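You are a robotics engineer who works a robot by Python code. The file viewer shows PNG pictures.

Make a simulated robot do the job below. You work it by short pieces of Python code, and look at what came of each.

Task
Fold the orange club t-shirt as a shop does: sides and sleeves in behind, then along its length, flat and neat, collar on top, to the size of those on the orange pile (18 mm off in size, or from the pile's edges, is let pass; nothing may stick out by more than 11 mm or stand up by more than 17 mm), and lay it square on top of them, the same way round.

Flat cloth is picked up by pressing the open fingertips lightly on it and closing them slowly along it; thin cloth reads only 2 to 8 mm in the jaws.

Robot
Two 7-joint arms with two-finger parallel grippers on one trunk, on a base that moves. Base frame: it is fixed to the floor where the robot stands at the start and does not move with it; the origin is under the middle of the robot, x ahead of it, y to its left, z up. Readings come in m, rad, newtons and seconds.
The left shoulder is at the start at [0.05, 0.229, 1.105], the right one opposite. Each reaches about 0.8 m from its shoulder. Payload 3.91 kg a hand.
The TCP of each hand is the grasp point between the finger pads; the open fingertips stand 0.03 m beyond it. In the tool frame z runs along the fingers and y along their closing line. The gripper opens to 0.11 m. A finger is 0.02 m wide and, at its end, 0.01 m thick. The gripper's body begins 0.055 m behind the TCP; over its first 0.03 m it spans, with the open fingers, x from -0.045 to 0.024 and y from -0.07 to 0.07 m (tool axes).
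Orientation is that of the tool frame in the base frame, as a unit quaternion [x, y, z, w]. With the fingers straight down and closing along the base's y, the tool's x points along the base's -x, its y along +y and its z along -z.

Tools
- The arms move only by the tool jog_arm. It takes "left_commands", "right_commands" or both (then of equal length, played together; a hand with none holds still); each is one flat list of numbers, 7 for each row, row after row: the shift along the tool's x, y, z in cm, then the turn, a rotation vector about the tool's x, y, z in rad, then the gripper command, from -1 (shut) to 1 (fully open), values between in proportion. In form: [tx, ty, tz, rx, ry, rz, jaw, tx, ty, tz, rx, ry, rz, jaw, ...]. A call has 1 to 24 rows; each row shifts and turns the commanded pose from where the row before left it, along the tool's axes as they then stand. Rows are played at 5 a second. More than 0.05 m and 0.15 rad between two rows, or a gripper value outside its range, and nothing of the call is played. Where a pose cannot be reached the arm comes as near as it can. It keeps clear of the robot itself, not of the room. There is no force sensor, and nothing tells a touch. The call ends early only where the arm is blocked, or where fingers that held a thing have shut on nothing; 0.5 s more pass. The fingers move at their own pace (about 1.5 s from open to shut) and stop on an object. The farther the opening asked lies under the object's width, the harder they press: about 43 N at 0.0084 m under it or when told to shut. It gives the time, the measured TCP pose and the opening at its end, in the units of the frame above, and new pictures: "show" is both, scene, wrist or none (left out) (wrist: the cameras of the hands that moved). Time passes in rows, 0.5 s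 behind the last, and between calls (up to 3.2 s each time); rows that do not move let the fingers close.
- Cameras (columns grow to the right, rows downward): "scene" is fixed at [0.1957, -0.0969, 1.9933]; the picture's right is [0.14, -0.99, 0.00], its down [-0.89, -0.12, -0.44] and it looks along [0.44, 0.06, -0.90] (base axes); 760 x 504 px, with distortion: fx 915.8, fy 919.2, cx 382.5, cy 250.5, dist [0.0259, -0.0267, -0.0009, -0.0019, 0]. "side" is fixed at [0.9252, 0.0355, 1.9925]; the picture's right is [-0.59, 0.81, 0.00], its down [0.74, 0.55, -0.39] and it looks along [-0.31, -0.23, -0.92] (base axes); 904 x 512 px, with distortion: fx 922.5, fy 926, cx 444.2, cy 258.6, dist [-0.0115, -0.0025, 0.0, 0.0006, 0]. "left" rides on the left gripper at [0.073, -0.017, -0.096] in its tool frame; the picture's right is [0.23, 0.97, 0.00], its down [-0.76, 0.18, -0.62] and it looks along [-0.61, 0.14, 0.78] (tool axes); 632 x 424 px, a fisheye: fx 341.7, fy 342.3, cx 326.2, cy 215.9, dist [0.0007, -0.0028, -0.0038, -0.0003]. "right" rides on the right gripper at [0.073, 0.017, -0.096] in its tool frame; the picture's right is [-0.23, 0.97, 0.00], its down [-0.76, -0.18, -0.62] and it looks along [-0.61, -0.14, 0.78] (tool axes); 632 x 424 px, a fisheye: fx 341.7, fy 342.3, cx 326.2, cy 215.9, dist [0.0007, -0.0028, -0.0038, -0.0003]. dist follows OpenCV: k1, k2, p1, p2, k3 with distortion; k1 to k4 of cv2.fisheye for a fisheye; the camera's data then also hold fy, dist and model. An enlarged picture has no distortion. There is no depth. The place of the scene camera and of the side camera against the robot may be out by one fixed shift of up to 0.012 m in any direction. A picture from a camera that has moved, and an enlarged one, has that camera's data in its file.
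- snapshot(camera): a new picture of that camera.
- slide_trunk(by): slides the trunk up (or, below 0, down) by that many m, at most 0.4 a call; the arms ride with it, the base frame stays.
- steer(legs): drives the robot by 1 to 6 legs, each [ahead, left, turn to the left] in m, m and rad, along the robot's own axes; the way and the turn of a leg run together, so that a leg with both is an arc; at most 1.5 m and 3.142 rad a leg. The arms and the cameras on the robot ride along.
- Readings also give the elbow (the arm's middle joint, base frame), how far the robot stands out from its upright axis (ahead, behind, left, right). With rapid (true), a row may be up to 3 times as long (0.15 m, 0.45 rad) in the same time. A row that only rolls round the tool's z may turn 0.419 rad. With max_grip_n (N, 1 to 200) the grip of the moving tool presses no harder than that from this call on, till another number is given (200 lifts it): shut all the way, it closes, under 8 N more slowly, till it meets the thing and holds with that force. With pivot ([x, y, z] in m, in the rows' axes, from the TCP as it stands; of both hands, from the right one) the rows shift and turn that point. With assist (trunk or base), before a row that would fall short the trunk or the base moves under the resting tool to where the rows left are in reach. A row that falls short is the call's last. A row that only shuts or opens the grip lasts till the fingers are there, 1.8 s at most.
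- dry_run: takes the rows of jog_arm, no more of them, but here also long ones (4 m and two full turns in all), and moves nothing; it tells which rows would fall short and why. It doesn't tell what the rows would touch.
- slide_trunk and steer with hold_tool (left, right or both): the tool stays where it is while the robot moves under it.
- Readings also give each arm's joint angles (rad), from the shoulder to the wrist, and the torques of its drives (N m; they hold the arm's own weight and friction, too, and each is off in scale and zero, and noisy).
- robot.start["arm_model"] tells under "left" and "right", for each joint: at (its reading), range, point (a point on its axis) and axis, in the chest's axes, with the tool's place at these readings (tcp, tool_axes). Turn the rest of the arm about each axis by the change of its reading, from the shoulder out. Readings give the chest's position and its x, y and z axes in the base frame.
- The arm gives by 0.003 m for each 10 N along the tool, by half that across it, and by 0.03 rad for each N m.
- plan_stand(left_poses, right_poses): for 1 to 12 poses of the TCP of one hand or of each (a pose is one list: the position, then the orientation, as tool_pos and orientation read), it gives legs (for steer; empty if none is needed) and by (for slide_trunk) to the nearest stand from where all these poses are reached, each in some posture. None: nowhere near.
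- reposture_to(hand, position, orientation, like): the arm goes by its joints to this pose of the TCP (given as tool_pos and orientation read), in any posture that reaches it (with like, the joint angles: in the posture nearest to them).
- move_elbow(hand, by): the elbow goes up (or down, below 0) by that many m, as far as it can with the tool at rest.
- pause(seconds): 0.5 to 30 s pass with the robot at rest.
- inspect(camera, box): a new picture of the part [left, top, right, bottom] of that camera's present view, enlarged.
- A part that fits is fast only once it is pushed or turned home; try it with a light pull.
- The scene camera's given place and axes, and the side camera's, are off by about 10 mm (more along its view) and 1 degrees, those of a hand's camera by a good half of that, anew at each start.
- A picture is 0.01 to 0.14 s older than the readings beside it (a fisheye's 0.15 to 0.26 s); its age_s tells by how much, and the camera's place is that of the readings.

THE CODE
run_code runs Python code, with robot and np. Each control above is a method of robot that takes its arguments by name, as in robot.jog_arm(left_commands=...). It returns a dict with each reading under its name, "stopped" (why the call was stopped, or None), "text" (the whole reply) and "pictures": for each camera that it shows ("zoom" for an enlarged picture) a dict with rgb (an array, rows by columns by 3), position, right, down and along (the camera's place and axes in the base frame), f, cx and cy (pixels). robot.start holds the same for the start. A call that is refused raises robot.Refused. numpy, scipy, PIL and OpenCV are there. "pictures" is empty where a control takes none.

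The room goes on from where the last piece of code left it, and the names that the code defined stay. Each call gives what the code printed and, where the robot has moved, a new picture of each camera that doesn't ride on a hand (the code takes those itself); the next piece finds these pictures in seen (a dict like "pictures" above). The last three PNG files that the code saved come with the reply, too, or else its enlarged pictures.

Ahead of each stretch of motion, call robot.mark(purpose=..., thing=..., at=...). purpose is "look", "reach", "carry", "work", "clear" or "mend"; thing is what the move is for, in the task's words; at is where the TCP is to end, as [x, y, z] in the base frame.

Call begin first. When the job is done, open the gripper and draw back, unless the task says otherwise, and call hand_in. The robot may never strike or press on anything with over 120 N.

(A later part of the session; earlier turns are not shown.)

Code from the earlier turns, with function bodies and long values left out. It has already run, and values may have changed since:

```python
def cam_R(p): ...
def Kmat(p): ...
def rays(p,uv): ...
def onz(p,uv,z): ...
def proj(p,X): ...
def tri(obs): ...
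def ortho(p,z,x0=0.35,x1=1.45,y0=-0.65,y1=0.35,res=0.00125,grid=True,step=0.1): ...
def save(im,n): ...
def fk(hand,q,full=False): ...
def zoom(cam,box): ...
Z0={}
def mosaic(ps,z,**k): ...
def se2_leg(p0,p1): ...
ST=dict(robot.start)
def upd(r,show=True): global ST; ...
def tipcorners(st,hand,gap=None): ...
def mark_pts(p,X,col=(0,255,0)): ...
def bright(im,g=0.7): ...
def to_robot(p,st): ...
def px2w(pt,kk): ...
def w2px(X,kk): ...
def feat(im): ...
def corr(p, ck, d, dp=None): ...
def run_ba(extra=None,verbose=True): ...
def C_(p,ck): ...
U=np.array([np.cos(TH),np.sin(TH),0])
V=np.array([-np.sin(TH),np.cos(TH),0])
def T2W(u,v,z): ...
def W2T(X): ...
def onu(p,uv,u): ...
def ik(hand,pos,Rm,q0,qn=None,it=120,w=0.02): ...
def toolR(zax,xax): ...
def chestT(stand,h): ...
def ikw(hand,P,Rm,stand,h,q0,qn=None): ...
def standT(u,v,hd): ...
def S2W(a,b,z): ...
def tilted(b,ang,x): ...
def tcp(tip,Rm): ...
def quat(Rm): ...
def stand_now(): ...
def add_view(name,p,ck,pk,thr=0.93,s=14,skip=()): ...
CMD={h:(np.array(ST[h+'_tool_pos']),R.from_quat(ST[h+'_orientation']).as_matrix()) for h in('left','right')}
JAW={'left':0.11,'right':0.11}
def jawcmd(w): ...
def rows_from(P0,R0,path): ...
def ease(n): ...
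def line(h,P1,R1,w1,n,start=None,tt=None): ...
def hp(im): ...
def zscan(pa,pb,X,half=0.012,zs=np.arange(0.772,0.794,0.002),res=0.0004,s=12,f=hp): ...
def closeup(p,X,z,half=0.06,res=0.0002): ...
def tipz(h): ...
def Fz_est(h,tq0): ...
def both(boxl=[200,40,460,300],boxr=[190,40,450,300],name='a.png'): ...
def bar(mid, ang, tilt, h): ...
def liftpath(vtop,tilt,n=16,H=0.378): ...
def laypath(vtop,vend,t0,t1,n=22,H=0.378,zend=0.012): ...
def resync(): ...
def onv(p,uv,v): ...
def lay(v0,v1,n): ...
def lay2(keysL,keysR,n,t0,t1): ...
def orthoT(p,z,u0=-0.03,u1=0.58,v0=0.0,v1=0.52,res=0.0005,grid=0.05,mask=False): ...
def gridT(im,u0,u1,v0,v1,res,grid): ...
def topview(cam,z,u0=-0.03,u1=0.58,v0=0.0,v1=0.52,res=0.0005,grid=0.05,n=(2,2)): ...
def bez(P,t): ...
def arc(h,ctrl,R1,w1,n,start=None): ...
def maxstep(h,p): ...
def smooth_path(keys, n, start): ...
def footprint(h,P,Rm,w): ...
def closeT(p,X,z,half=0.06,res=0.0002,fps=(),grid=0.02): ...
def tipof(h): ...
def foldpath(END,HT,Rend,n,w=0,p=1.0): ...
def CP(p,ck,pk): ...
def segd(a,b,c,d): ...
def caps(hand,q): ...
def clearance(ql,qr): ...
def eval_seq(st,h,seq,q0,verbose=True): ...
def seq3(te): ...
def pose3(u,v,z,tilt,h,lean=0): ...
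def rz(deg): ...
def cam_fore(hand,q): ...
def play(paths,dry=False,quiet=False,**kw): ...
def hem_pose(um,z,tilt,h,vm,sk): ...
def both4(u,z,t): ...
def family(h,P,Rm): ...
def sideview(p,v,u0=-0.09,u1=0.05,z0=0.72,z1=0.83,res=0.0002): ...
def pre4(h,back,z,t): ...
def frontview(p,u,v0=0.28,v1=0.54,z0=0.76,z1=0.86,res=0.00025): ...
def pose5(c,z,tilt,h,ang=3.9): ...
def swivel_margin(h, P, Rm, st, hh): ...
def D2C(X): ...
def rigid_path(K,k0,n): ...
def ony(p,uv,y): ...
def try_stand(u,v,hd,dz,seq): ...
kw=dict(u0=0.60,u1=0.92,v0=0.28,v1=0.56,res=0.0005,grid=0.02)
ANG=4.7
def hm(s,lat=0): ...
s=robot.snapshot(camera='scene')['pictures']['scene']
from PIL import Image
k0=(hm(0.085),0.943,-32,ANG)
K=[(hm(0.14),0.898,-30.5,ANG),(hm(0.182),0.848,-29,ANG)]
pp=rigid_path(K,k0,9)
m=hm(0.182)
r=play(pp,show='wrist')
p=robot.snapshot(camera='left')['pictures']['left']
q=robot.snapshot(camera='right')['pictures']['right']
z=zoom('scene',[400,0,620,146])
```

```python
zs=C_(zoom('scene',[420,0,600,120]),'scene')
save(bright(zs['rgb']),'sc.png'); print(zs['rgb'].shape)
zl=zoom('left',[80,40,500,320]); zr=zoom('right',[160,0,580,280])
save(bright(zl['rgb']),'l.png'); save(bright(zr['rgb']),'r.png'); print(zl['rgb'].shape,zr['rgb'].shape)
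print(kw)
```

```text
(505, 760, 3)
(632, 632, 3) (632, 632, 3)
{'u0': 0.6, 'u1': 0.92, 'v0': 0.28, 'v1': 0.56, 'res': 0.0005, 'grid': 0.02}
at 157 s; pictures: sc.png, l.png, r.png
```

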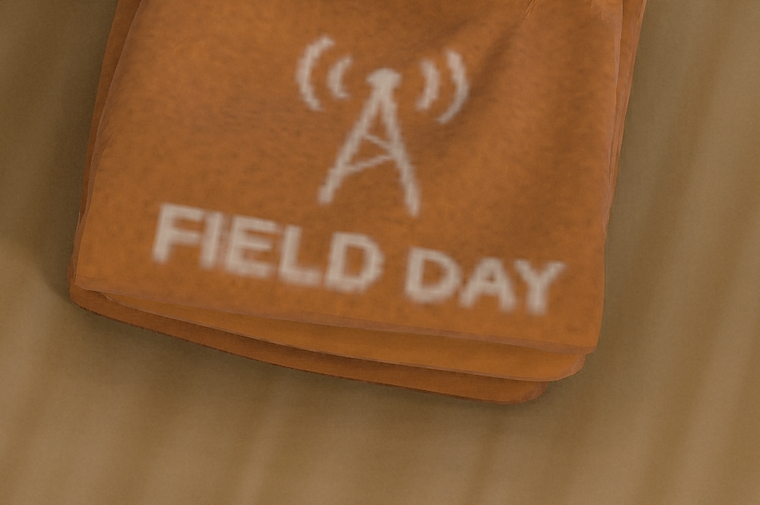

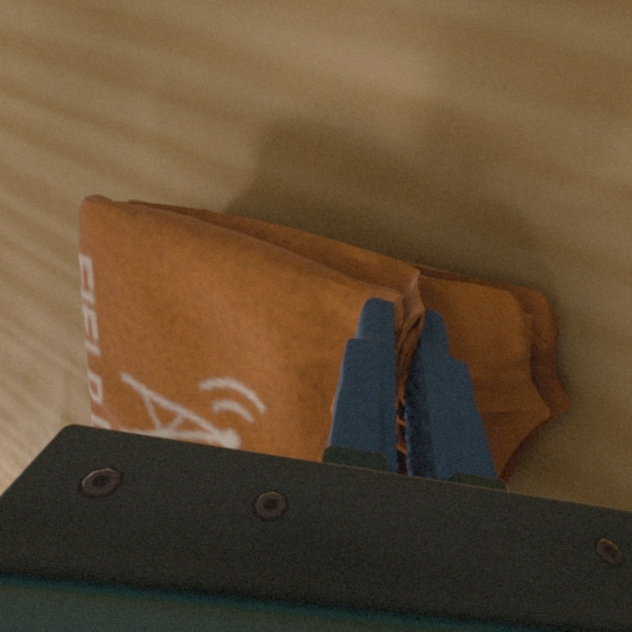

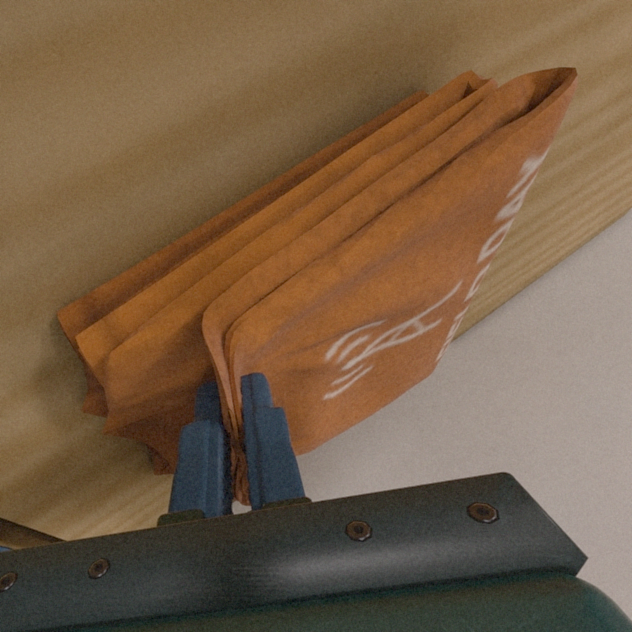

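```python
cl=C_(zl,'left'); cr=C_(zr,'right')
for nm,obs in {'near fold corner':[(zs,(597,345)),(cr,(575,72))],'pile top near corner':[(zs,(582,368)),(cr,(492,82))],'far fold corner':[(zs,(78,280)),(cl,(85,200))],
 'antenna top':[(zs,(384,80)),(cl,(230,440)),(cr,(366,352))],'F top':[(zs,(163,208)),(cl,(92,257))],'Y top':[(zs,(562,266)),(cr,(527,163))]}.items():
    X,e=tri(obs); print(nm,W2T(X),np.round(e,4))
for z in (0.81,0.82,0.83):
    print(z,W2T(onz(zs,[(78,285),(330,318),(592,349)],z)).round(4).tolist())
print('pile',W2T(onz(zs,[(100,297),(330,352),(575,378)],0.805)).round(4).tolist())
print('pile0',W2T(onz(zs,[(75,303),(330,372),(525,402)],0.786)).round(4).tolist())
```

```text
near fold corner [[0.6404 0.3098 0.8378]] [0.0001 0.0001]
pile top near corner [[0.6502 0.3138 0.811 ]] [0.0015 0.0015]
far fold corner [[0.6147 0.4996 0.8363]] [0.0007 0.0007]
antenna top [[0.7335 0.4098 0.8396]] [0.0031 0.0052 0.0063]
F top [[0.6448 0.4767 0.8501]] [0.0011 0.0011]
Y top [[0.6639 0.3295 0.8476]] [0.0001 0.0001]
0.81 [[0.6325, 0.5022, 0.81], [0.6452, 0.4077, 0.81], [0.6598, 0.3106, 0.81]]
0.82 [[0.6249, 0.5007, 0.82], [0.6375, 0.407, 0.82], [0.652, 0.3108, 0.82]]
0.83 [[0.6174, 0.4992, 0.83], [0.6299, 0.4063, 0.83], [0.6442, 0.3109, 0.83]]
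pile [[0.6333, 0.4935, 0.805], [0.6338, 0.4043, 0.805], [0.6488, 0.3139, 0.805]]
pile0 [[0.6421, 0.5045, 0.786], [0.6391, 0.4033, 0.786], [0.647, 0.3294, 0.786]]
at 157 s; pictures: none, as the robot has not moved
```

```python
k0=(hm(0.182),0.848,-29,ANG)
k1=(hm(0.195),0.840,-29,4.2)
pp=rigid_path([k1],k0,4)
m=hm(0.195); robot.mark(purpose='carry',thing='orange club t-shirt onto the orange pile',at=[float(m[0]),float(m[1]),0.865])
r=play(pp); print(r['stopped'])
zs=C_(zoom('scene',[420,0,600,120]),'scene')
save(bright(zs['rgb']),'sc.png')
zl=zoom('left',[80,40,500,320]); zr=zoom('right',[160,0,580,280])
save(bright(zl['rgb']),'l.png'); save(bright(zr['rgb']),'r.png')
```

```text
left pos [1.3096, -0.0831, 0.8676] err mm [-0.9  0.1  2.6] rot [0.008 0.01  0.008] gap 0.007 tq [14.64, -4.56, 0.98, -0.93, 0.34, 0.28, -0.2]
right pos [1.299, -0.2391, 0.8632] err mm [ 0.3 -1.2  0. ] rot [0.    0.002 0.   ] gap 0.0076 tq [12.09, -1.36, 5.45, 3.36, -0.23, 0.31, -0.04]
chest z 1.1943 qL [1.347, -0.063, -1.913, 0.428, 1.192, -1.426, -2.243] qR [0.951, 0.141, -1.344, 1.41, 0.85, -0.897, 1.021]
None
at 159 s; pictures: scene, side, sc.png, l.png, r.png
```

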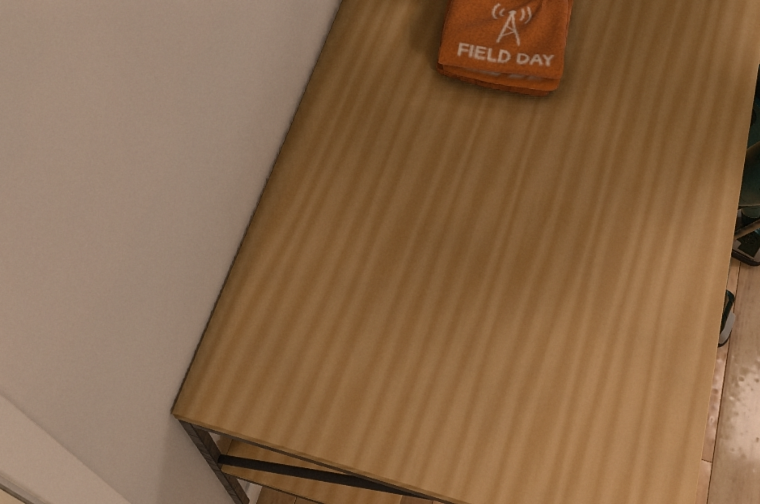

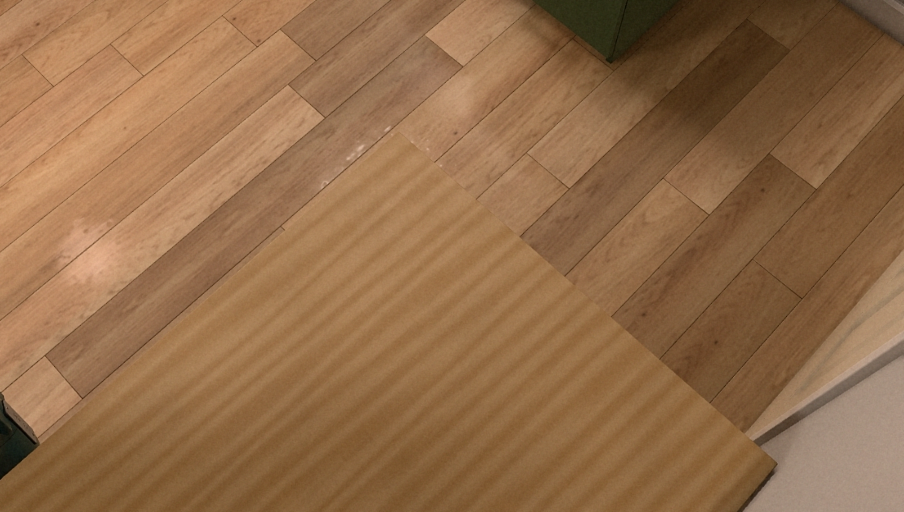

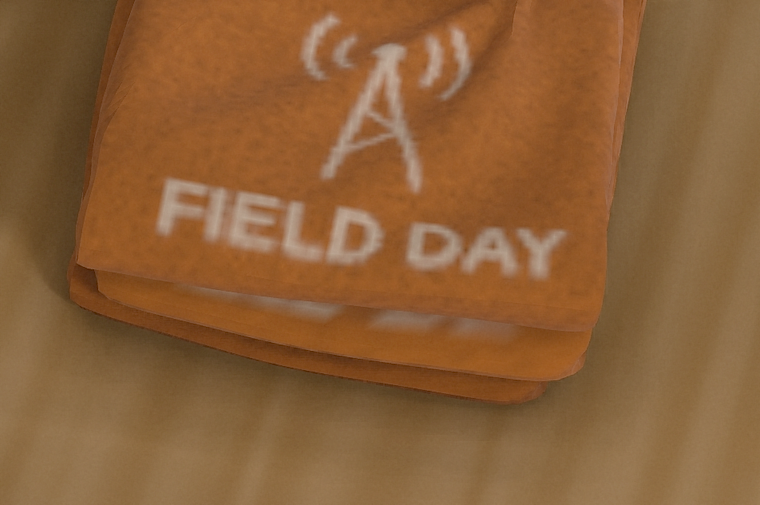

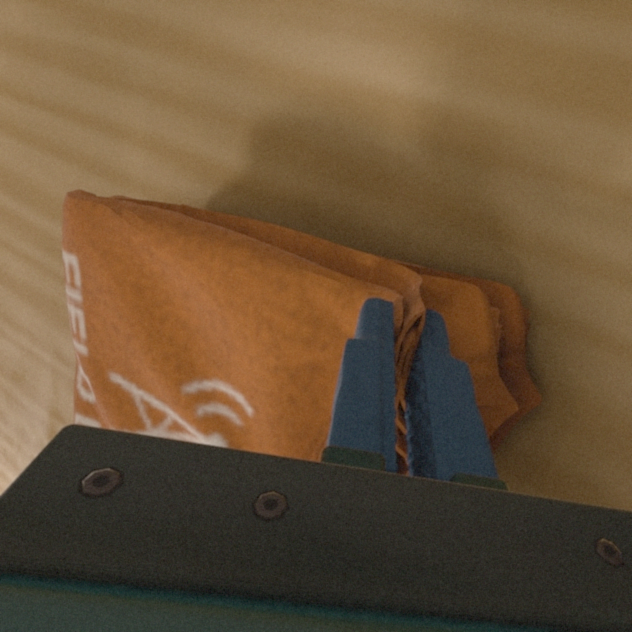

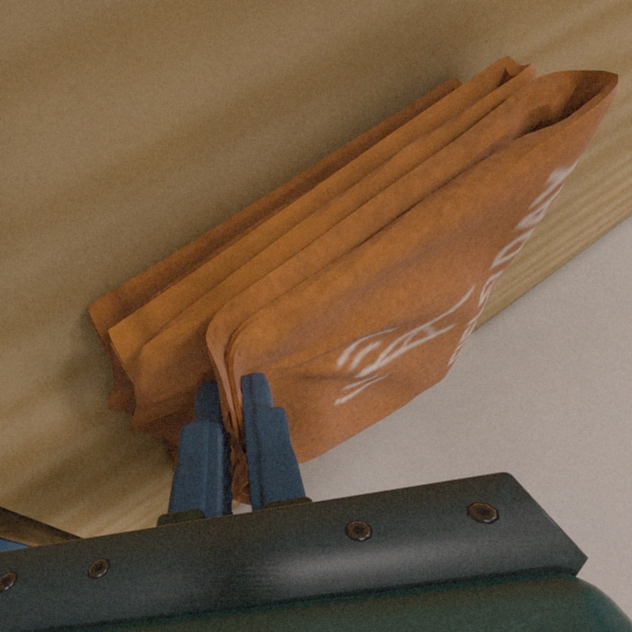

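```python
cl=C_(zl,'left'); cr=C_(zr,'right')
for nm,obs in {'near fold corner':[(zs,(600,322)),(cr,(617,75))],'pile top near corner':[(zs,(582,368)),(cr,(533,70))],'far fold corner':[(zs,(78,260)),(cl,(67,194))],
 'F top':[(zs,(167,182)),(cl,(77,255))],'F bot':[(zs,(162,233)),(cl,(63,252))],'Y top':[(zs,(565,233)),(cr,(557,173))], 'arc L top':[(zs,(335,15)),(cl,(253,413))],'arc L bot':[(zs,(322,76)),(cl,(186,389))],
 'arc R top':[(zs,(455,28)),(cr,(337,366))],'arc R bot':[(zs,(455,92)),(cr,(378,333))],'leg R':[(zs,(418,191)),(cr,(472,289))],'leg L':[(zs,(325,179)),(cl,(113,377))]}.items():
    X,e=tri(obs); print(nm,W2T(X),np.round(e,4))
for z in (0.83,0.84,0.85):
    print(z,W2T(onz(zs,[(78,263),(330,303),(592,330)],z)).round(4).tolist())
save(bright(zoom('right',[400,10,580,150])['rgb']),'r.png')
```

```text
near fold corner [[0.6471 0.3115 0.8429]] [0.0007 0.0007]
pile top near corner [[0.6494 0.3141 0.8121]] [0.0018 0.0018]
far fold corner [[0.6221 0.5016 0.8382]] [0.0005 0.0005]
F top [[0.6556 0.478  0.8517]] [0.001 0.001]
F bot [[0.6359 0.4741 0.8472]] [0.0008 0.0008]
Y top [[0.675  0.3316 0.8524]] [0.0001 0.0001]
arc L top [[0.7649 0.4376 0.8361]] [0.0001 0.0001]
arc L bot [[0.7282 0.4351 0.8431]] [0.0003 0.0003]
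arc R top [[0.7705 0.3922 0.838 ]] [0.0001 0.0001]
arc R bot [[0.7417 0.3863 0.8376]] [0.0015 0.0015]
leg R [[0.6819 0.3882 0.8486]] [0.0008 0.0008]
leg L [[0.6788 0.4214 0.8464]] [0.0006 0.0006]
0.83 [[0.6271, 0.5019, 0.83], [0.6365, 0.4079, 0.83], [0.6526, 0.3127, 0.83]]
0.84 [[0.6195, 0.5004, 0.84], [0.6288, 0.4073, 0.84], [0.6447, 0.3128, 0.84]]
0.85 [[0.6118, 0.4989, 0.85], [0.621, 0.4066, 0.85], [0.6369, 0.313, 0.85]]
at 162 s; pictures: r.png
```

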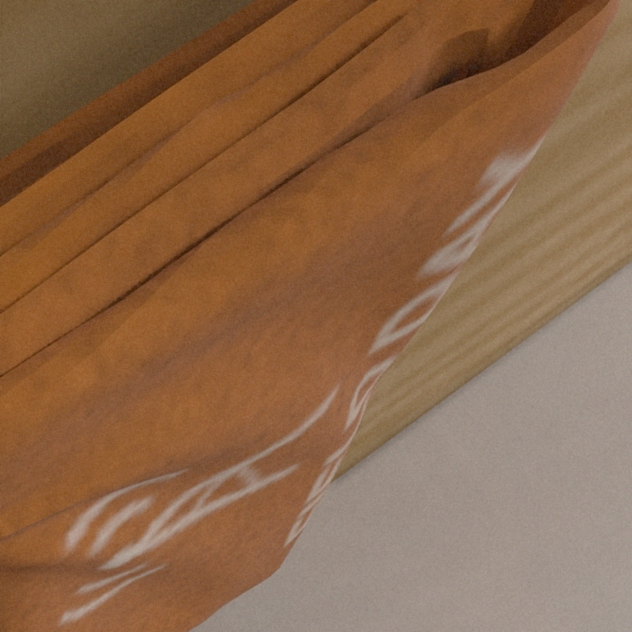

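```python
def rel_path(K,k0,n,ws):
    pp=rigid_path(K,k0,n)
    return {h:[(P,Rm,w) for (P,Rm,_),w in zip(pp[h],ws)] for h in pp}
k0=(hm(0.195),0.840,-29,4.2)
A=rel_path([(hm(0.195),0.843,-29,4.2)],k0,2,[0.018,0.018])
kA=(hm(0.195),0.843,-29,4.2)
B=rel_path([(hm(0.203),0.852,-29,4.2),(hm(0.228),0.858,-26,4.2),(hm(0.236),0.885,-22,4.2),(hm(0.215),0.95,-20,4.2)],kA,14,[0.028,0.038,0.048]+[0.055]*11)
pp={h:A[h]+B[h] for h in A}
for (P,Rm,w) in pp['left']:
    t=P+0.03*Rm[:,2]; a=W2T(t+Rm[:,1]*w/2)[0]; b=W2T(t-Rm[:,1]*w/2)[0]
    print(a.round(3),b.round(3))
r=play(pp,dry=True)
```

```text
[0.833 0.506 0.837] [0.817 0.505 0.846]
[0.833 0.506 0.839] [0.817 0.505 0.847]
[0.841 0.507 0.842] [0.817 0.505 0.855]
[0.851 0.507 0.844] [0.818 0.505 0.862]
[0.864 0.508 0.843] [0.822 0.505 0.866]
[0.877 0.509 0.844] [0.828 0.506 0.869]
[0.883 0.51  0.847] [0.834 0.506 0.871]
[0.888 0.51  0.856] [0.838 0.507 0.878]
[0.891 0.511 0.868] [0.84  0.507 0.889]
[0.891 0.511 0.879] [0.84  0.507 0.9  ]
[0.89  0.51  0.892] [0.838 0.507 0.911]
[0.887 0.51  0.904] [0.835 0.506 0.923]
[0.882 0.51  0.916] [0.831 0.506 0.935]
[0.878 0.509 0.926] [0.826 0.506 0.945]
[0.874 0.509 0.935] [0.822 0.505 0.953]
[0.871 0.509 0.941] [0.819 0.505 0.959]
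every row is in reach
at 165 s; pictures: scene, side
```

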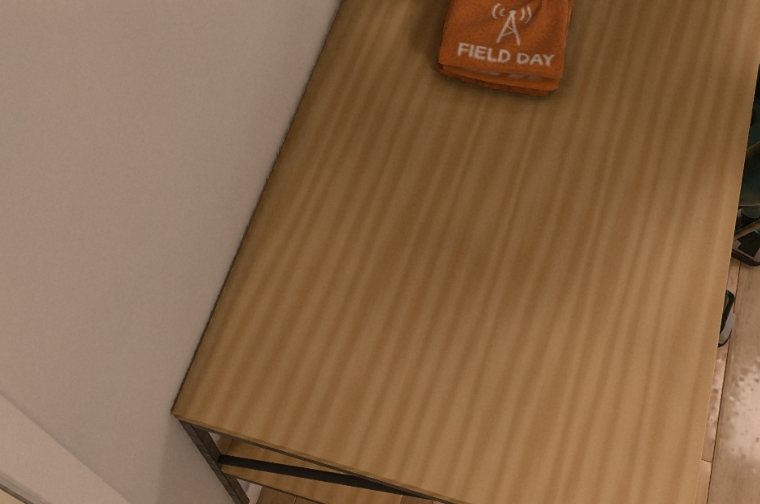

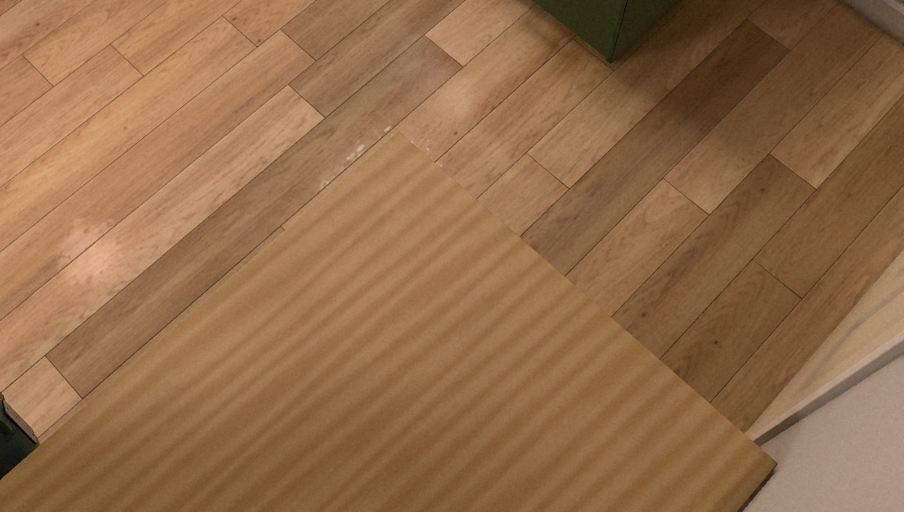

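```python
p1={h:[(CMD[h][0].copy(),CMD[h][1].copy(),0.017)]+pp[h][1:9] for h in pp}
p2={h:pp[h][9:] for h in pp}
P=(p2['left'][-1][0]+p2['right'][-1][0])/2
robot.mark(purpose='clear',thing='orange club t-shirt',at=[float(x) for x in P])
r=play(p1); print(r['stopped'])
p=robot.snapshot(camera='left')['pictures']['left']; q=robot.snapshot(camera='right')['pictures']['right']
save(bright(np.hstack([p['rgb'],q['rgb']])),'hands.png')
zs=C_(zoom('scene',[420,0,600,120]),'scene')
save(bright(zs['rgb']),'sc.png')
```

```text
left pos [1.3482, -0.0859, 0.9042] err mm [ 0.1 -0.5 -0.3] rot [ 0.005  0.004 -0.005] gap 0.0554 tq [17.87, -3.15, 1.24, -2.26, -0.42, -0.42, -0.34]
right pos [1.3356, -0.2413, 0.9027] err mm [-0.9 -1.1  0.1] rot [ 0.006  0.    -0.003] gap 0.0554 tq [12.76, -1.83, 6.1, 3.04, -0.19, 0.52, 0.05]
chest z 1.1936 qL [1.426, -0.075, -1.874, 0.461, 1.267, -1.422, -2.236] qR [1.054, 0.215, -1.344, 1.522, 0.876, -1.044, 1.042]
None
at 169 s; pictures: scene, side, hands.png, sc.png
```

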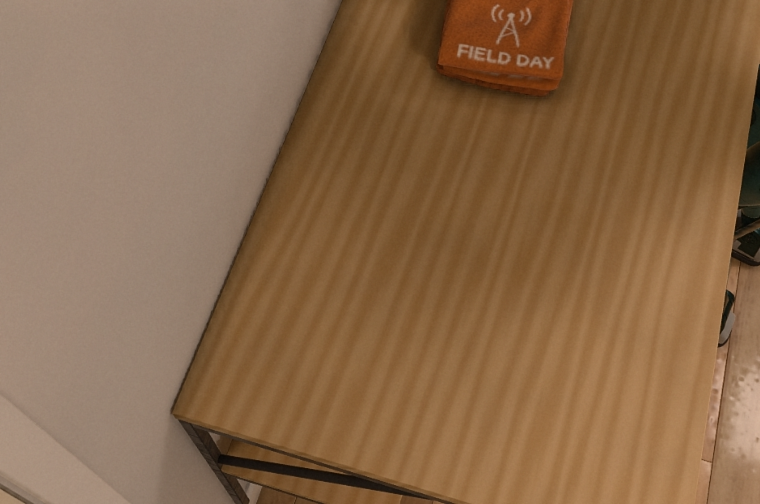

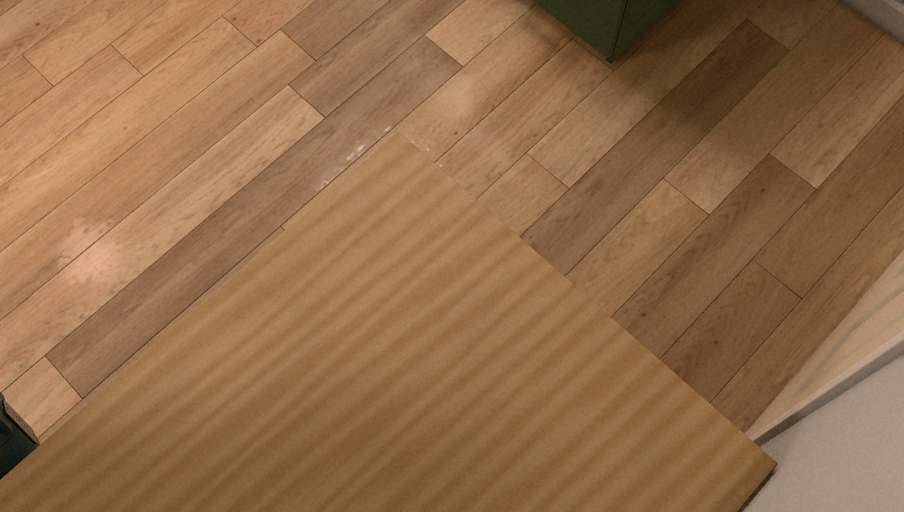

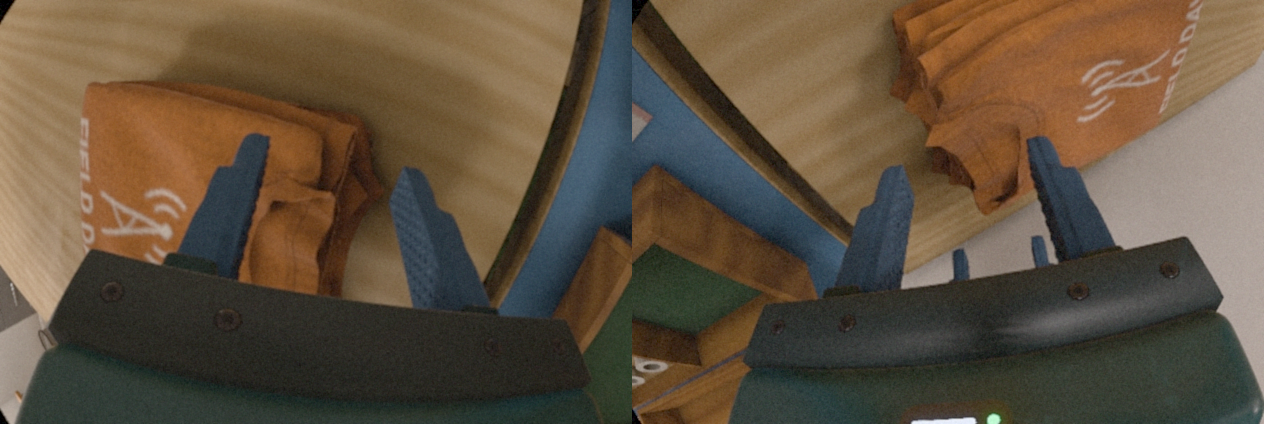

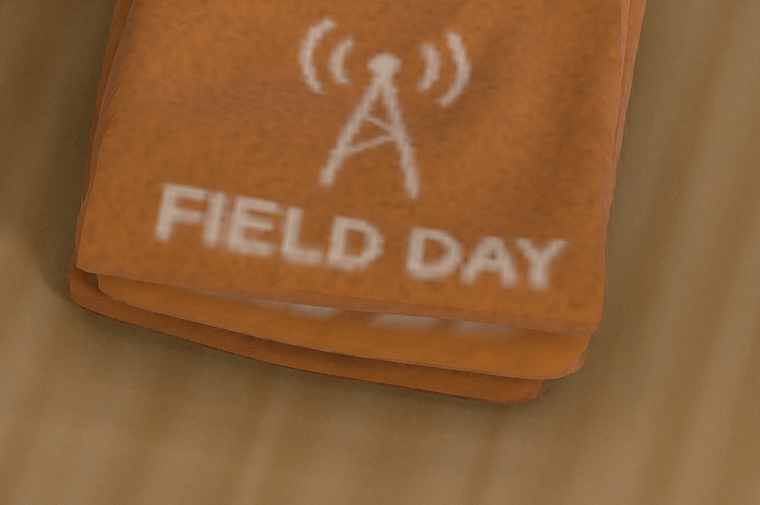

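```python
zl=zoom('left',[200,90,420,310]); zr=zoom('right',[230,0,450,220])
save(bright(zl['rgb']),'l.png'); save(bright(zr['rgb']),'r.png')
V1={'l':zl,'r':zr,'lf':p,'rf':q}
```

```text
at 169 s; pictures: l.png, r.png
```

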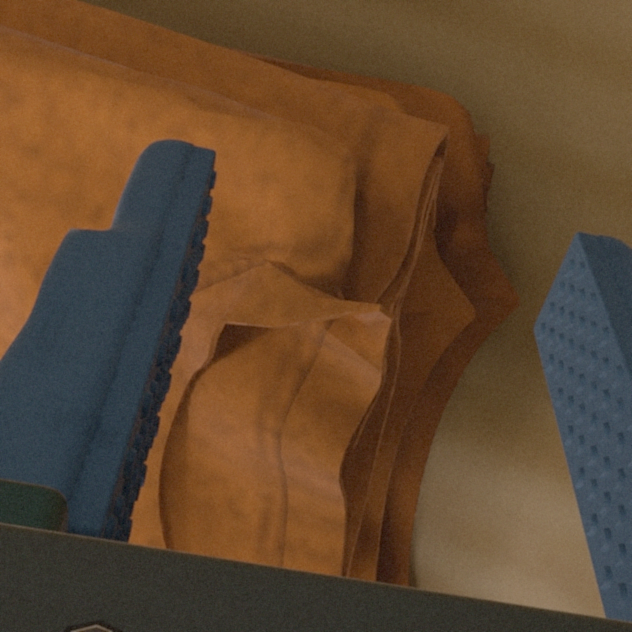

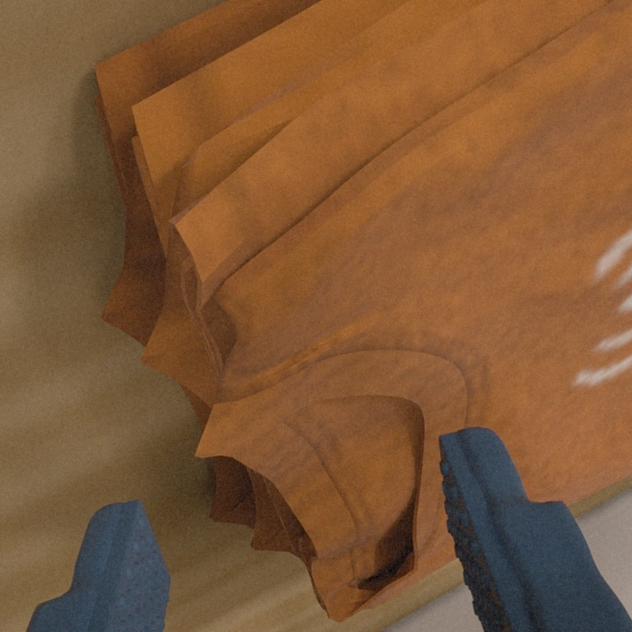

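```python
cl=C_(zl,'left'); cr=C_(zr,'right')
for nm,obs in {'far collar tip':[(cl,(385,308)),(cr,(333,622))],'far inner':[(cl,(222,323)),(cr,(412,570))]}.items():
    X,e=tri(obs); print(nm,W2T(X),np.round(e,4))
r=play(p2); print(r['stopped'])
p=robot.snapshot(camera='left')['pictures']['left']; q=robot.snapshot(camera='right')['pictures']['right']
save(bright(np.hstack([p['rgb'],q['rgb']])),'hands.png')
```

```text
far collar tip [[0.8605 0.4892 0.8461]] [0.0018 0.0018]
far inner [[0.8299 0.4746 0.8498]] [0.0014 0.0014]
left pos [1.3266, -0.0834, 0.9768] err mm [ 0.2  0.7 -0. ] rot [-0.002 -0.002 -0.002] gap 0.0554 tq [18.26, -2.8, 2.77, -2.34, -0.44, -0.47, -0.35]
right pos [1.3147, -0.2391, 0.9749] err mm [-0.2 -0.2  0. ] rot [-0.002 -0.002 -0.004] gap 0.0554 tq [13.46, -1.26, 6.47, 2.89, -0.11, 0.59, 0.02]
chest z 1.1937 qL [1.595, 0.133, -1.843, 0.813, 1.326, -1.513, -2.15] qR [1.185, 0.143, -1.299, 1.562, 0.932, -1.229, 1.101]
None
at 171 s; pictures: scene, side, hands.png
```

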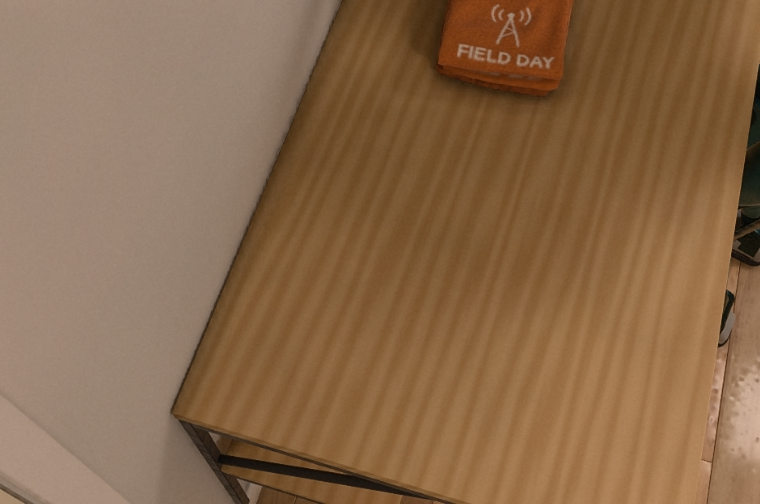

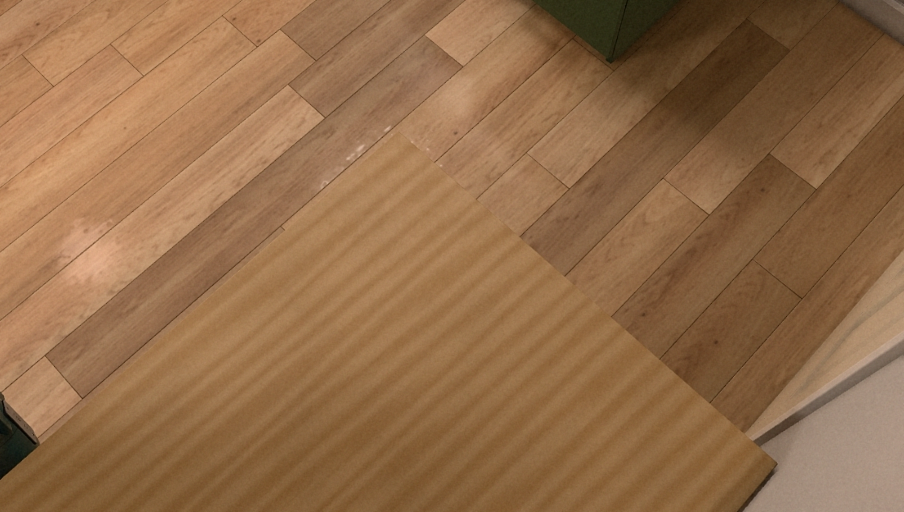

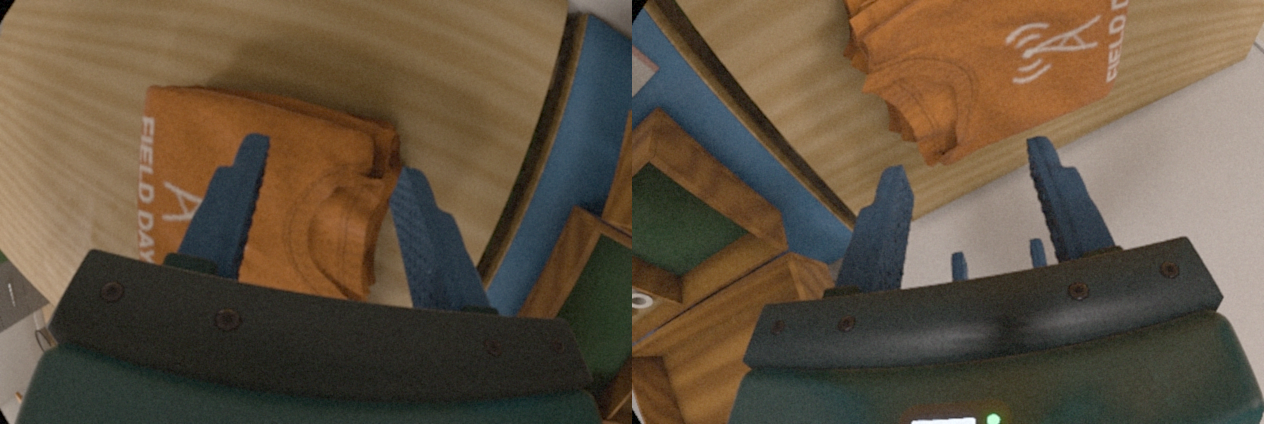

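```python
zl=zoom('left',[130,50,420,340]); zr=zoom('right',[200,0,500,200]); 
zl2=zoom('left',[270,100,420,310]); zr2=zoom('right',[200,0,370,175])
save(bright(zl['rgb']),'l.png'); save(bright(zr['rgb']),'r.png'); save(bright(np.hstack([zl2['rgb'],zr2['rgb']])),'c.png')
V2={'l':zl,'r':zr,'lf':p,'rf':q,'l2':zl2,'r2':zr2}
print(zl['rgb'].shape,zr['rgb'].shape,zl2['rgb'].shape,zr2['rgb'].shape)
```

```text
(632, 632, 3) (632, 632, 3) (632, 632, 3) (632, 632, 3)
at 171 s; pictures: l.png, r.png, c.png
```

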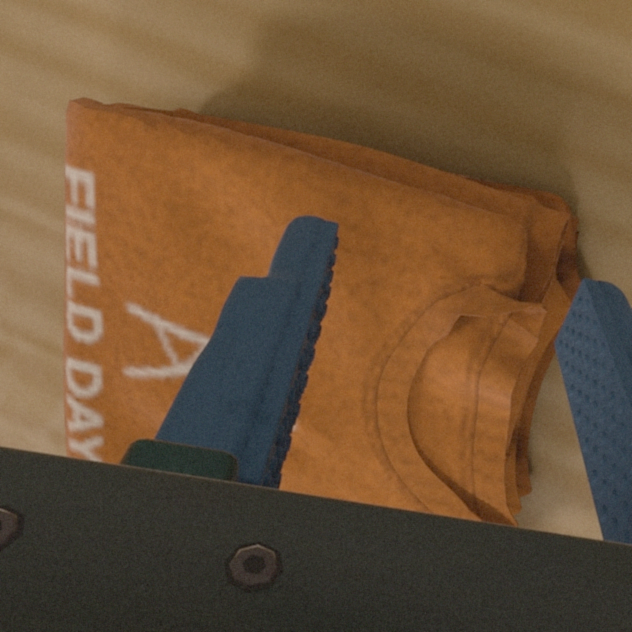

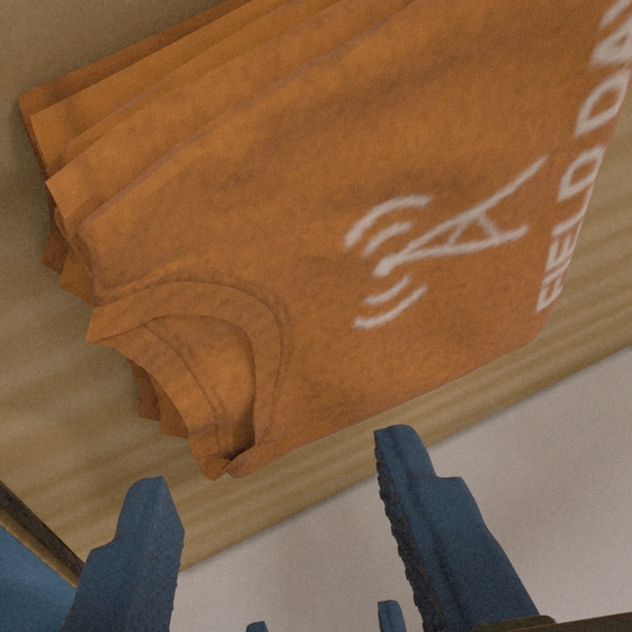

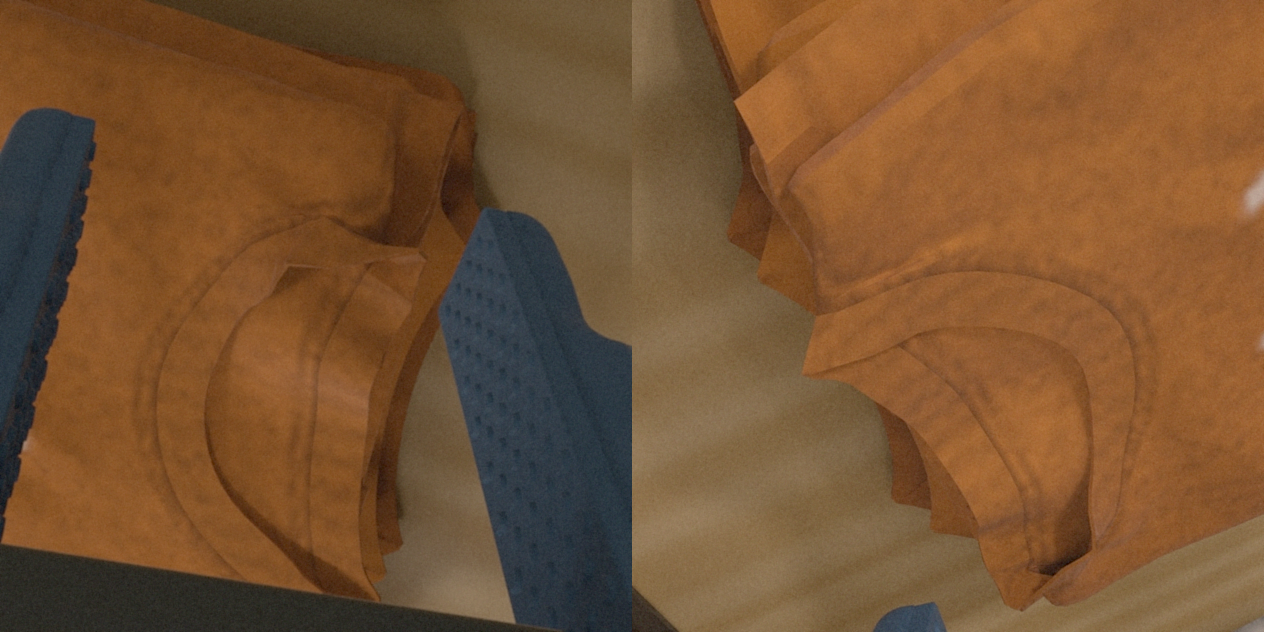

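```python
c={'1l':C_(V1['l'],'left'),'1r':C_(V1['r'],'right'),'l':C_(V2['l'],'left'),'r':C_(V2['r'],'right'),'l2':C_(V2['l2'],'left'),'r2':C_(V2['r2'],'right'),'s':zs}
pts={'near collar tip':[('1r',(197,455)),('r2',(173,374)),('l2',(380,600))],
'far collar tip':[('1l',(388,310)),('l2',(425,252)),('1r',(333,622)),('r2',(390,610))],
'far inner':[('1l',(222,323)),('l2',(288,265)),('1r',(412,570)),('r2',(459,550))],
'hem near':[('1r',(172,222)),('r2',(103,100))],
'hem far':[('1l',(447,128)),('l2',(462,108))],
'sh far':[('1l',(352,160)),('l2',(392,122))],
'sh near':[('1r',(200,312)),('r2',(156,185))],
'pile near corner':[('1r',(133,107)),('r',(30,118))],
'pile near collar':[('1r',(142,360)),('r2',(127,278)),('l2',(385,572))],
'pile far collar':[('1l',(475,312)),('1r',(253,547)),('r2',(300,532))],
'low far collar':[('1l',(518,300)),('1r',(212,518)),('r2',(260,499))],
'far fold':[('l',(70,102)),('s',(78,262))],
'F top':[('l',(92,172)),('s',(165,186)),('r',(538,308))],
'leg L':[('l',(129,306)),('s',(325,184)),('r',(525,230))],
'leg R':[('l',(126,372)),('s',(415,197)),('r',(545,160))],
'arc L top':[('s',(332,20)),('r',(356,324))],'arc L bot':[('s',(318,88)),('r',(424,289))],
'arc R top':[('s',(450,35)),('r',(348,246))],'arc R bot':[('s',(443,103)),('r',(428,199))],
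'ball':[('s',(383,65)),('r',(383,268))],
}
PT={}
for nm,o in pts.items():
    X,e=tri([(c[k],uv) for k,uv in o]); PT[nm]=W2T(X)[0]; print(nm,PT[nm].round(4),np.round(e,4))
ims=[]
for k,cam in (('lf','left'),('rf','right')):
    ims.append(bright(orthoT(C_(V2[k],cam),0.835,**kw)))
save(np.hstack(ims),'o.png')
```

```text
near collar tip [0.8843 0.3861 0.8337] [0.003  0.0004 0.0026]
far collar tip [0.8612 0.4897 0.8472] [0.0019 0.0033 0.0027 0.003 ]
far inner [0.8312 0.4751 0.85  ] [0.0003 0.0022 0.0027 0.0004]
hem near [0.8713 0.3275 0.8317] [0.0014 0.0014]
hem far [0.8603 0.5244 0.8328] [0.0002 0.0002]
sh far [0.8464 0.5154 0.8441] [0.0013 0.0013]
sh near [0.8704 0.3448 0.8348] [0.0005 0.0005]
pile near corner [0.8664 0.3205 0.8092] [0.0017 0.0017]
pile near collar [0.884  0.3793 0.8051] [0.0031 0.0003 0.0028]
pile far collar [0.8722 0.4848 0.8067] [0.0025 0.0033 0.0011]
low far collar [0.8792 0.4862 0.7853] [0.0024 0.0032 0.0008]
far fold [0.6253 0.5022 0.8328] [0.0006 0.0006]
F top [0.6546 0.4778 0.8497] [0.0015 0.0008 0.0014]
leg L [0.6777 0.422  0.8451] [0.001  0.0006 0.0011]
leg R [0.6808 0.3885 0.8463] [0.0016 0.0006 0.0017]
arc L top [0.7625 0.4389 0.8368] [0.001 0.001]
arc L bot [0.7259 0.4355 0.8393] [0.0003 0.0003]
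arc R top [0.7677 0.3939 0.8373] [0.0008 0.0008]
arc R bot [0.7315 0.3882 0.8401] [0.0001 0.0001]
ball [0.7479 0.4152 0.8352] [0.0008 0.0008]
at 171 s; pictures: o.png
```

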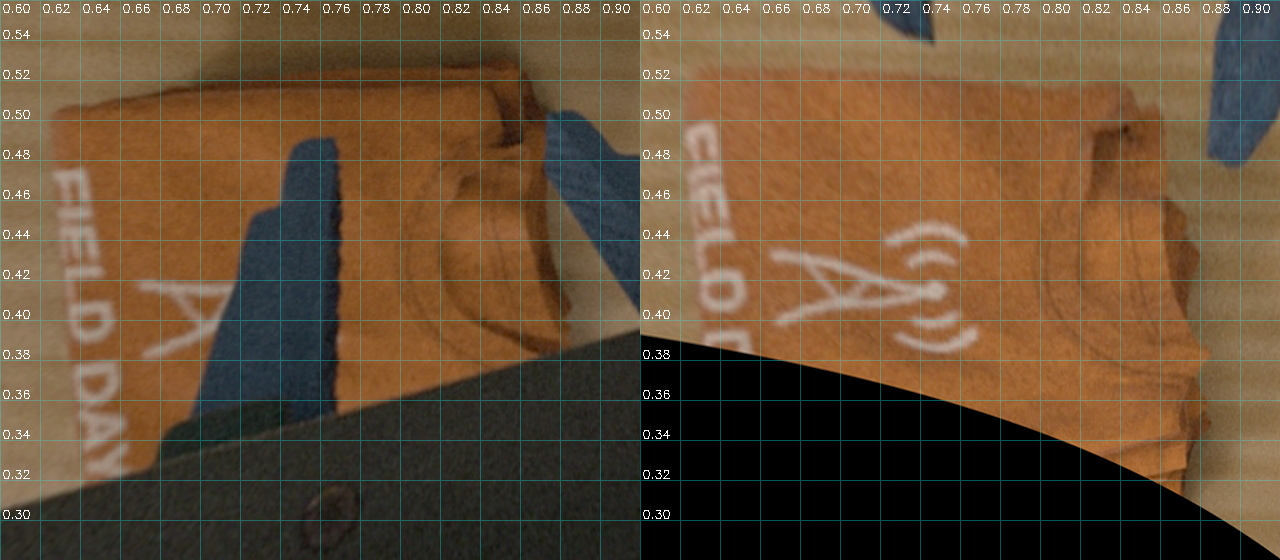

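```python
import cv2
from scipy.ndimage import gaussian_filter as gf
def tiles(cam,boxes): return [C_(zoom(cam,b),cam) for b in boxes]
TS=tiles('scene',[[430,0,510,54],[500,0,580,54],[430,44,510,98],[500,44,580,98]])
TL=tiles('left',[[x,y,x+110,y+110] for x in (130,220,310) for y in (70,160)]+[[270,210,380,320]])
TR=tiles('right',[[x,y,x+110,y+110] for x in (210,305,400) for y in (0,70)])
def mosaic(T,z,res=0.0005,u0=0.61,u1=0.90,v0=0.30,v1=0.54):
    out=None
    for t in T:
        im,m=orthoT(t,z,u0,u1,v0,v1,res,0,True)
        if out is None: out=np.zeros(im.shape,np.float32); M=np.zeros(m.shape,bool)
        out[m]=im[m]; M|=m
    return out,M
save(bright(np.hstack([mosaic(T,0.84)[0] for T in (TS,TL,TR)]).astype(np.uint8)),'o.png')
```

```text
at 171 s; pictures: o.png
```

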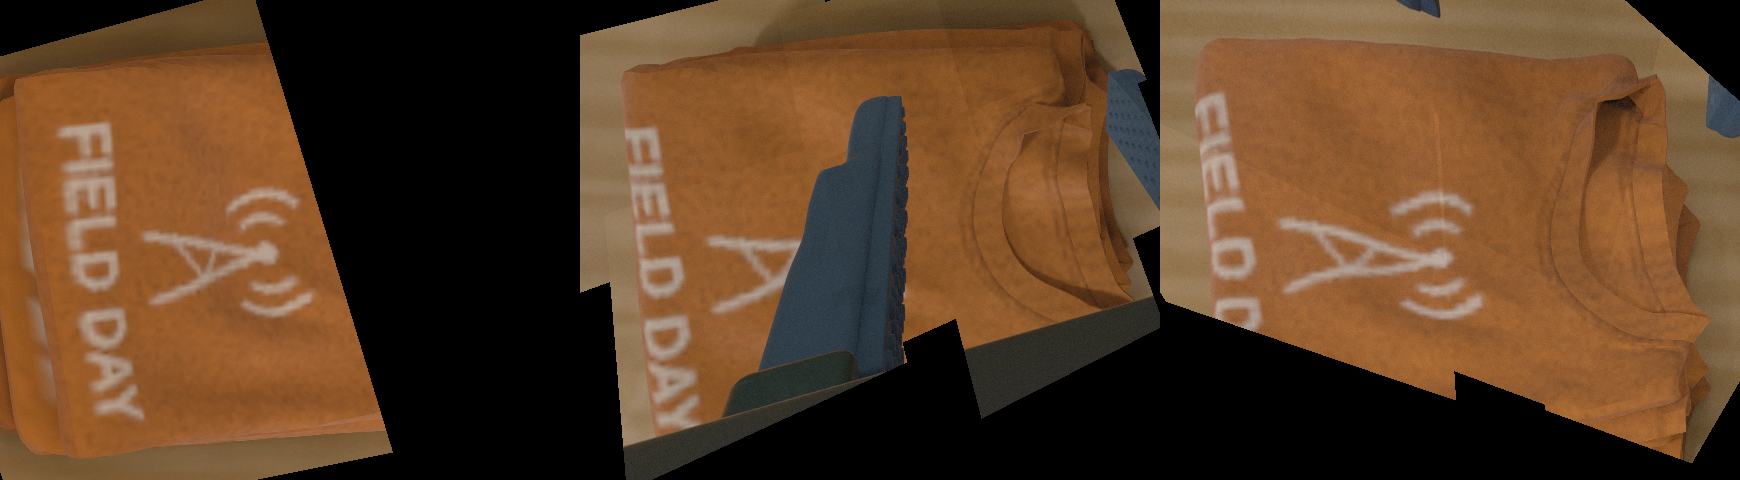

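```python
def mosaic2(T,z,res=0.001,u0=0.61,u1=0.90,v0=0.30,v1=0.54):
    acc=None
    for t in T:
        im,m=orthoT(t,z,u0,u1,v0,v1,res,0,True)
        if acc is None: acc=np.zeros(m.shape,np.float32); W=np.zeros(m.shape,np.float32)
        acc+=(im[...,0].astype(np.float32)-128)*m; W+=m
    return acc/np.maximum(W,1),W>0
def prep(T,s1,s2):
    o=[]
    for t in T:
        g=np.log(t['rgb'].astype(np.float32).sum(2)+10); h=gf(g,s1)-gf(g,s2)
        t2=dict(t); t2['rgb']=np.repeat(np.clip(128+np.tanh(h/0.03)*120,0,255).astype(np.uint8)[...,None],3,2); o.append(t2)
    return o
PS,PL,PR=prep(TS,4,18),prep(TL,3.5,16),prep(TR,3.5,16)
zs_=np.arange(0.822,0.864,0.001)
MS=[mosaic2(PS,z) for z in zs_]; ML=[mosaic2(PL,z) for z in zs_]; MR=[mosaic2(PR,z) for z in zs_]
def ncc(a,b,s=6):
    m=(a[1]&b[1]).astype(np.float32); A=a[0]*m; B=b[0]*m
    return gf(A*B,s)/np.sqrt(gf(A*A,s)*gf(B*B,s)+1e-3)*m
def sweep(A,B,dirv,offs=(-3,-2,-1,0,1,2,3)):
    best=[]
    for o in offs:
        sh=np.float32([[1,0,dirv[0]*o],[0,1,dirv[1]*o]])
        C=np.array([ncc(a,(cv2.warpAffine(b[0],sh,b[0].shape[::-1]),b[1])) for a,b in zip(A,B)]); best.append(C)
    sc=[np.mean(np.maximum(C.max(0),0)**4) for C in best]; print(np.round(sc,3))
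    C=np.max([best[i] for i in np.argsort(sc)[-2:]],0); return zs_[C.argmax(0)],C.max(0)
def perp(Ta,Tb):
    X=T2W(0.74,0.42,0.84); d=[]
    for t in (Ta[0],Tb[0]):
        o=np.array(t['position']); w=(o-X)/(o-X)[2]; d.append(np.array([w@U,-w@V]))
    e=d[0]-d[1]; print('parallax',e.round(2)); e/=np.linalg.norm(e); return np.array([-e[1],e[0]])
HM={'SR':sweep(MS,MR,perp(TS,TR)),'SL':sweep(MS,ML,perp(TS,TL)),'LR':sweep(ML,MR,perp(TL,TR))}
for k,(Z,Q) in HM.items():
    print(k); print('     '+' '.join('%4d'%u for u in range(620,890,15)))
    for v in range(515,305,-15):
        print(v,' '+' '.join(('%4d'%round(Z[540-v,u-610]*1000) if Q[540-v,u-610]>0.6 else '   .') for u in range(620,890,15)))
```

```text
parallax [-1.6  -0.94]
[0.04  0.059 0.084 0.07  0.045 0.031 0.027]
parallax [-1.4   0.56]
[0.016 0.028 0.049 0.054 0.042 0.023 0.015]
parallax [-0.2  -1.49]
[0.033 0.035 0.038 0.043 0.059 0.096 0.082]
SR
      620  635  650  665  680  695  710  725  740  755  770  785  800  815  830  845  860  875
515   864    .  860    .  858  858    .    .    .    .    .    .    .    .    .    .    .    .
500   864  852    .    .    .    .    .    .    .    .    .    .    .    .    .    .    .    .
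485     .    .    .  851    .    .    .    .  846    .    .    .    .    .    .    .    .    .
470     .    .  850  851  851  850    .    .    .    .    .    .    .    .    .    .    .    .
455     .    .    .  850  850  848    .    .  838  839    .    .    .    .    .    .    .    .
440     .    .    .  849  849    .    .  839  837  836  836    .    .    .    .    .    .    .
425     .  846  847  848  846  846  843  837  836  835  834    .    .    .    .    .    .    .
410     .    .  846  846  846  846    .  838  837  837  834    .    .    .    .    .    .    .
395     .    .  846  846  847  847    .  839  838  837  837  835    .    .    .    .    .    .
380     .  858  847  847  846  847  846    .  838  837  836  835    .    .    .    .    .    .
365     .    .    .    .  845    .    .    .    .    .    .  835    .    .    .    .    .    .
350     .    .    .    .    .    .    .    .    .  837    .  835    .    .    .    .    .    .
335     .    .    .    .    .    .    .    .    .    .    .    .    .    .    .    .    .    .
320     .    .    .    .    .    .    .    .    .    .    .    .    .    .    .    .    .    .
SL
      620  635  650  665  680  695  710  725  740  755  770  785  800  815  830  845  860  875
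515     .    .    .    .    .    .    .  860    .    .    .    .    .    .    .    .    .    .
500     .    .    .    .    .  848  847  846  845    .    .    .    .    .    .    .    .    .
485     .    .  849  850  850    .    .    .    .    .    .    .    .    .    .    .    .    .
470     .    .  849  849  849    .    .  839    .    .    .    .    .    .    .    .    .    .
455     .  844  848  849  848  847    .    .    .    .    .    .    .    .    .    .    .    .
440     .    .    .  848  848    .    .    .    .    .    .    .    .    .    .    .    .    .
425     .    .  845  846  845  844  843    .    .    .    .    .    .    .    .    .    .    .
410     .  844  845  845  845  844    .    .    .    .    .    .    .    .    .    .    .    .
395     .    .  845  845  845  845    .    .    .    .    .    .    .    .    .    .    .    .
380     .    .  845  845  845  845    .    .    .    .    .    .    .    .    .    .    .    .
365     .    .  846  846  844    .    .    .    .    .    .    .    .    .    .    .    .    .
350     .    .    .  846    .    .    .    .    .    .    .    .    .    .    .    .    .    .
335     .    .  857    .    .    .    .    .    .    .    .    .    .    .    .    .    .    .
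320     .    .    .    .    .    .    .    .    .    .    .    .    .    .    .    .    .    .
LR
      620  635  650  665  680  695  710  725  740  755  770  785  800  815  830  845  860  875
515   857  857  856    .  844    .    .    .    .    .    .    .    .    .    .    .    .    .
500     .  864    .    .    .    .    .    .    .    .    .    .    .    .    .    .    .    .
485   855  855  851  851  851    .    .    .    .    .    .    .    .    .    .    .    .    .
470   842  856  849  851  851  849    .  841    .    .    .    .  837    .    .    .    .    .
455   845  845  836  850  850  848    .  825    .    .    .    .    .    .    .  837    .    .
440   853  854  848  849  848  847    .    .    .    .    .    .  834  833  829    .  829    .
425     .    .  847  847  846  846  844    .    .    .    .  834  832  832  827  827  828    .
410   839  861  846  846  846  846    .    .    .    .    .  834  833  834    .    .    .    .
395     .    .  846  846  847  847    .    .    .    .    .    .  835  835  835    .    .    .
380     .    .  847  847  846  847    .    .    .    .    .  835  835  835  835    .    .    .
365     .    .    .    .  845    .    .    .    .    .    .    .    .    .    .    .    .    .
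350     .    .    .    .    .    .    .    .    .    .    .    .    .    .    .    .    .    .
335     .    .    .    .    .    .    .    .    .    .    .    .    .    .    .    .    .    .
320     .    .    .    .    .    .    .    .    .    .    .    .    .    .    .    .    .    .
at 171 s; pictures: none, as the robot has not moved
```

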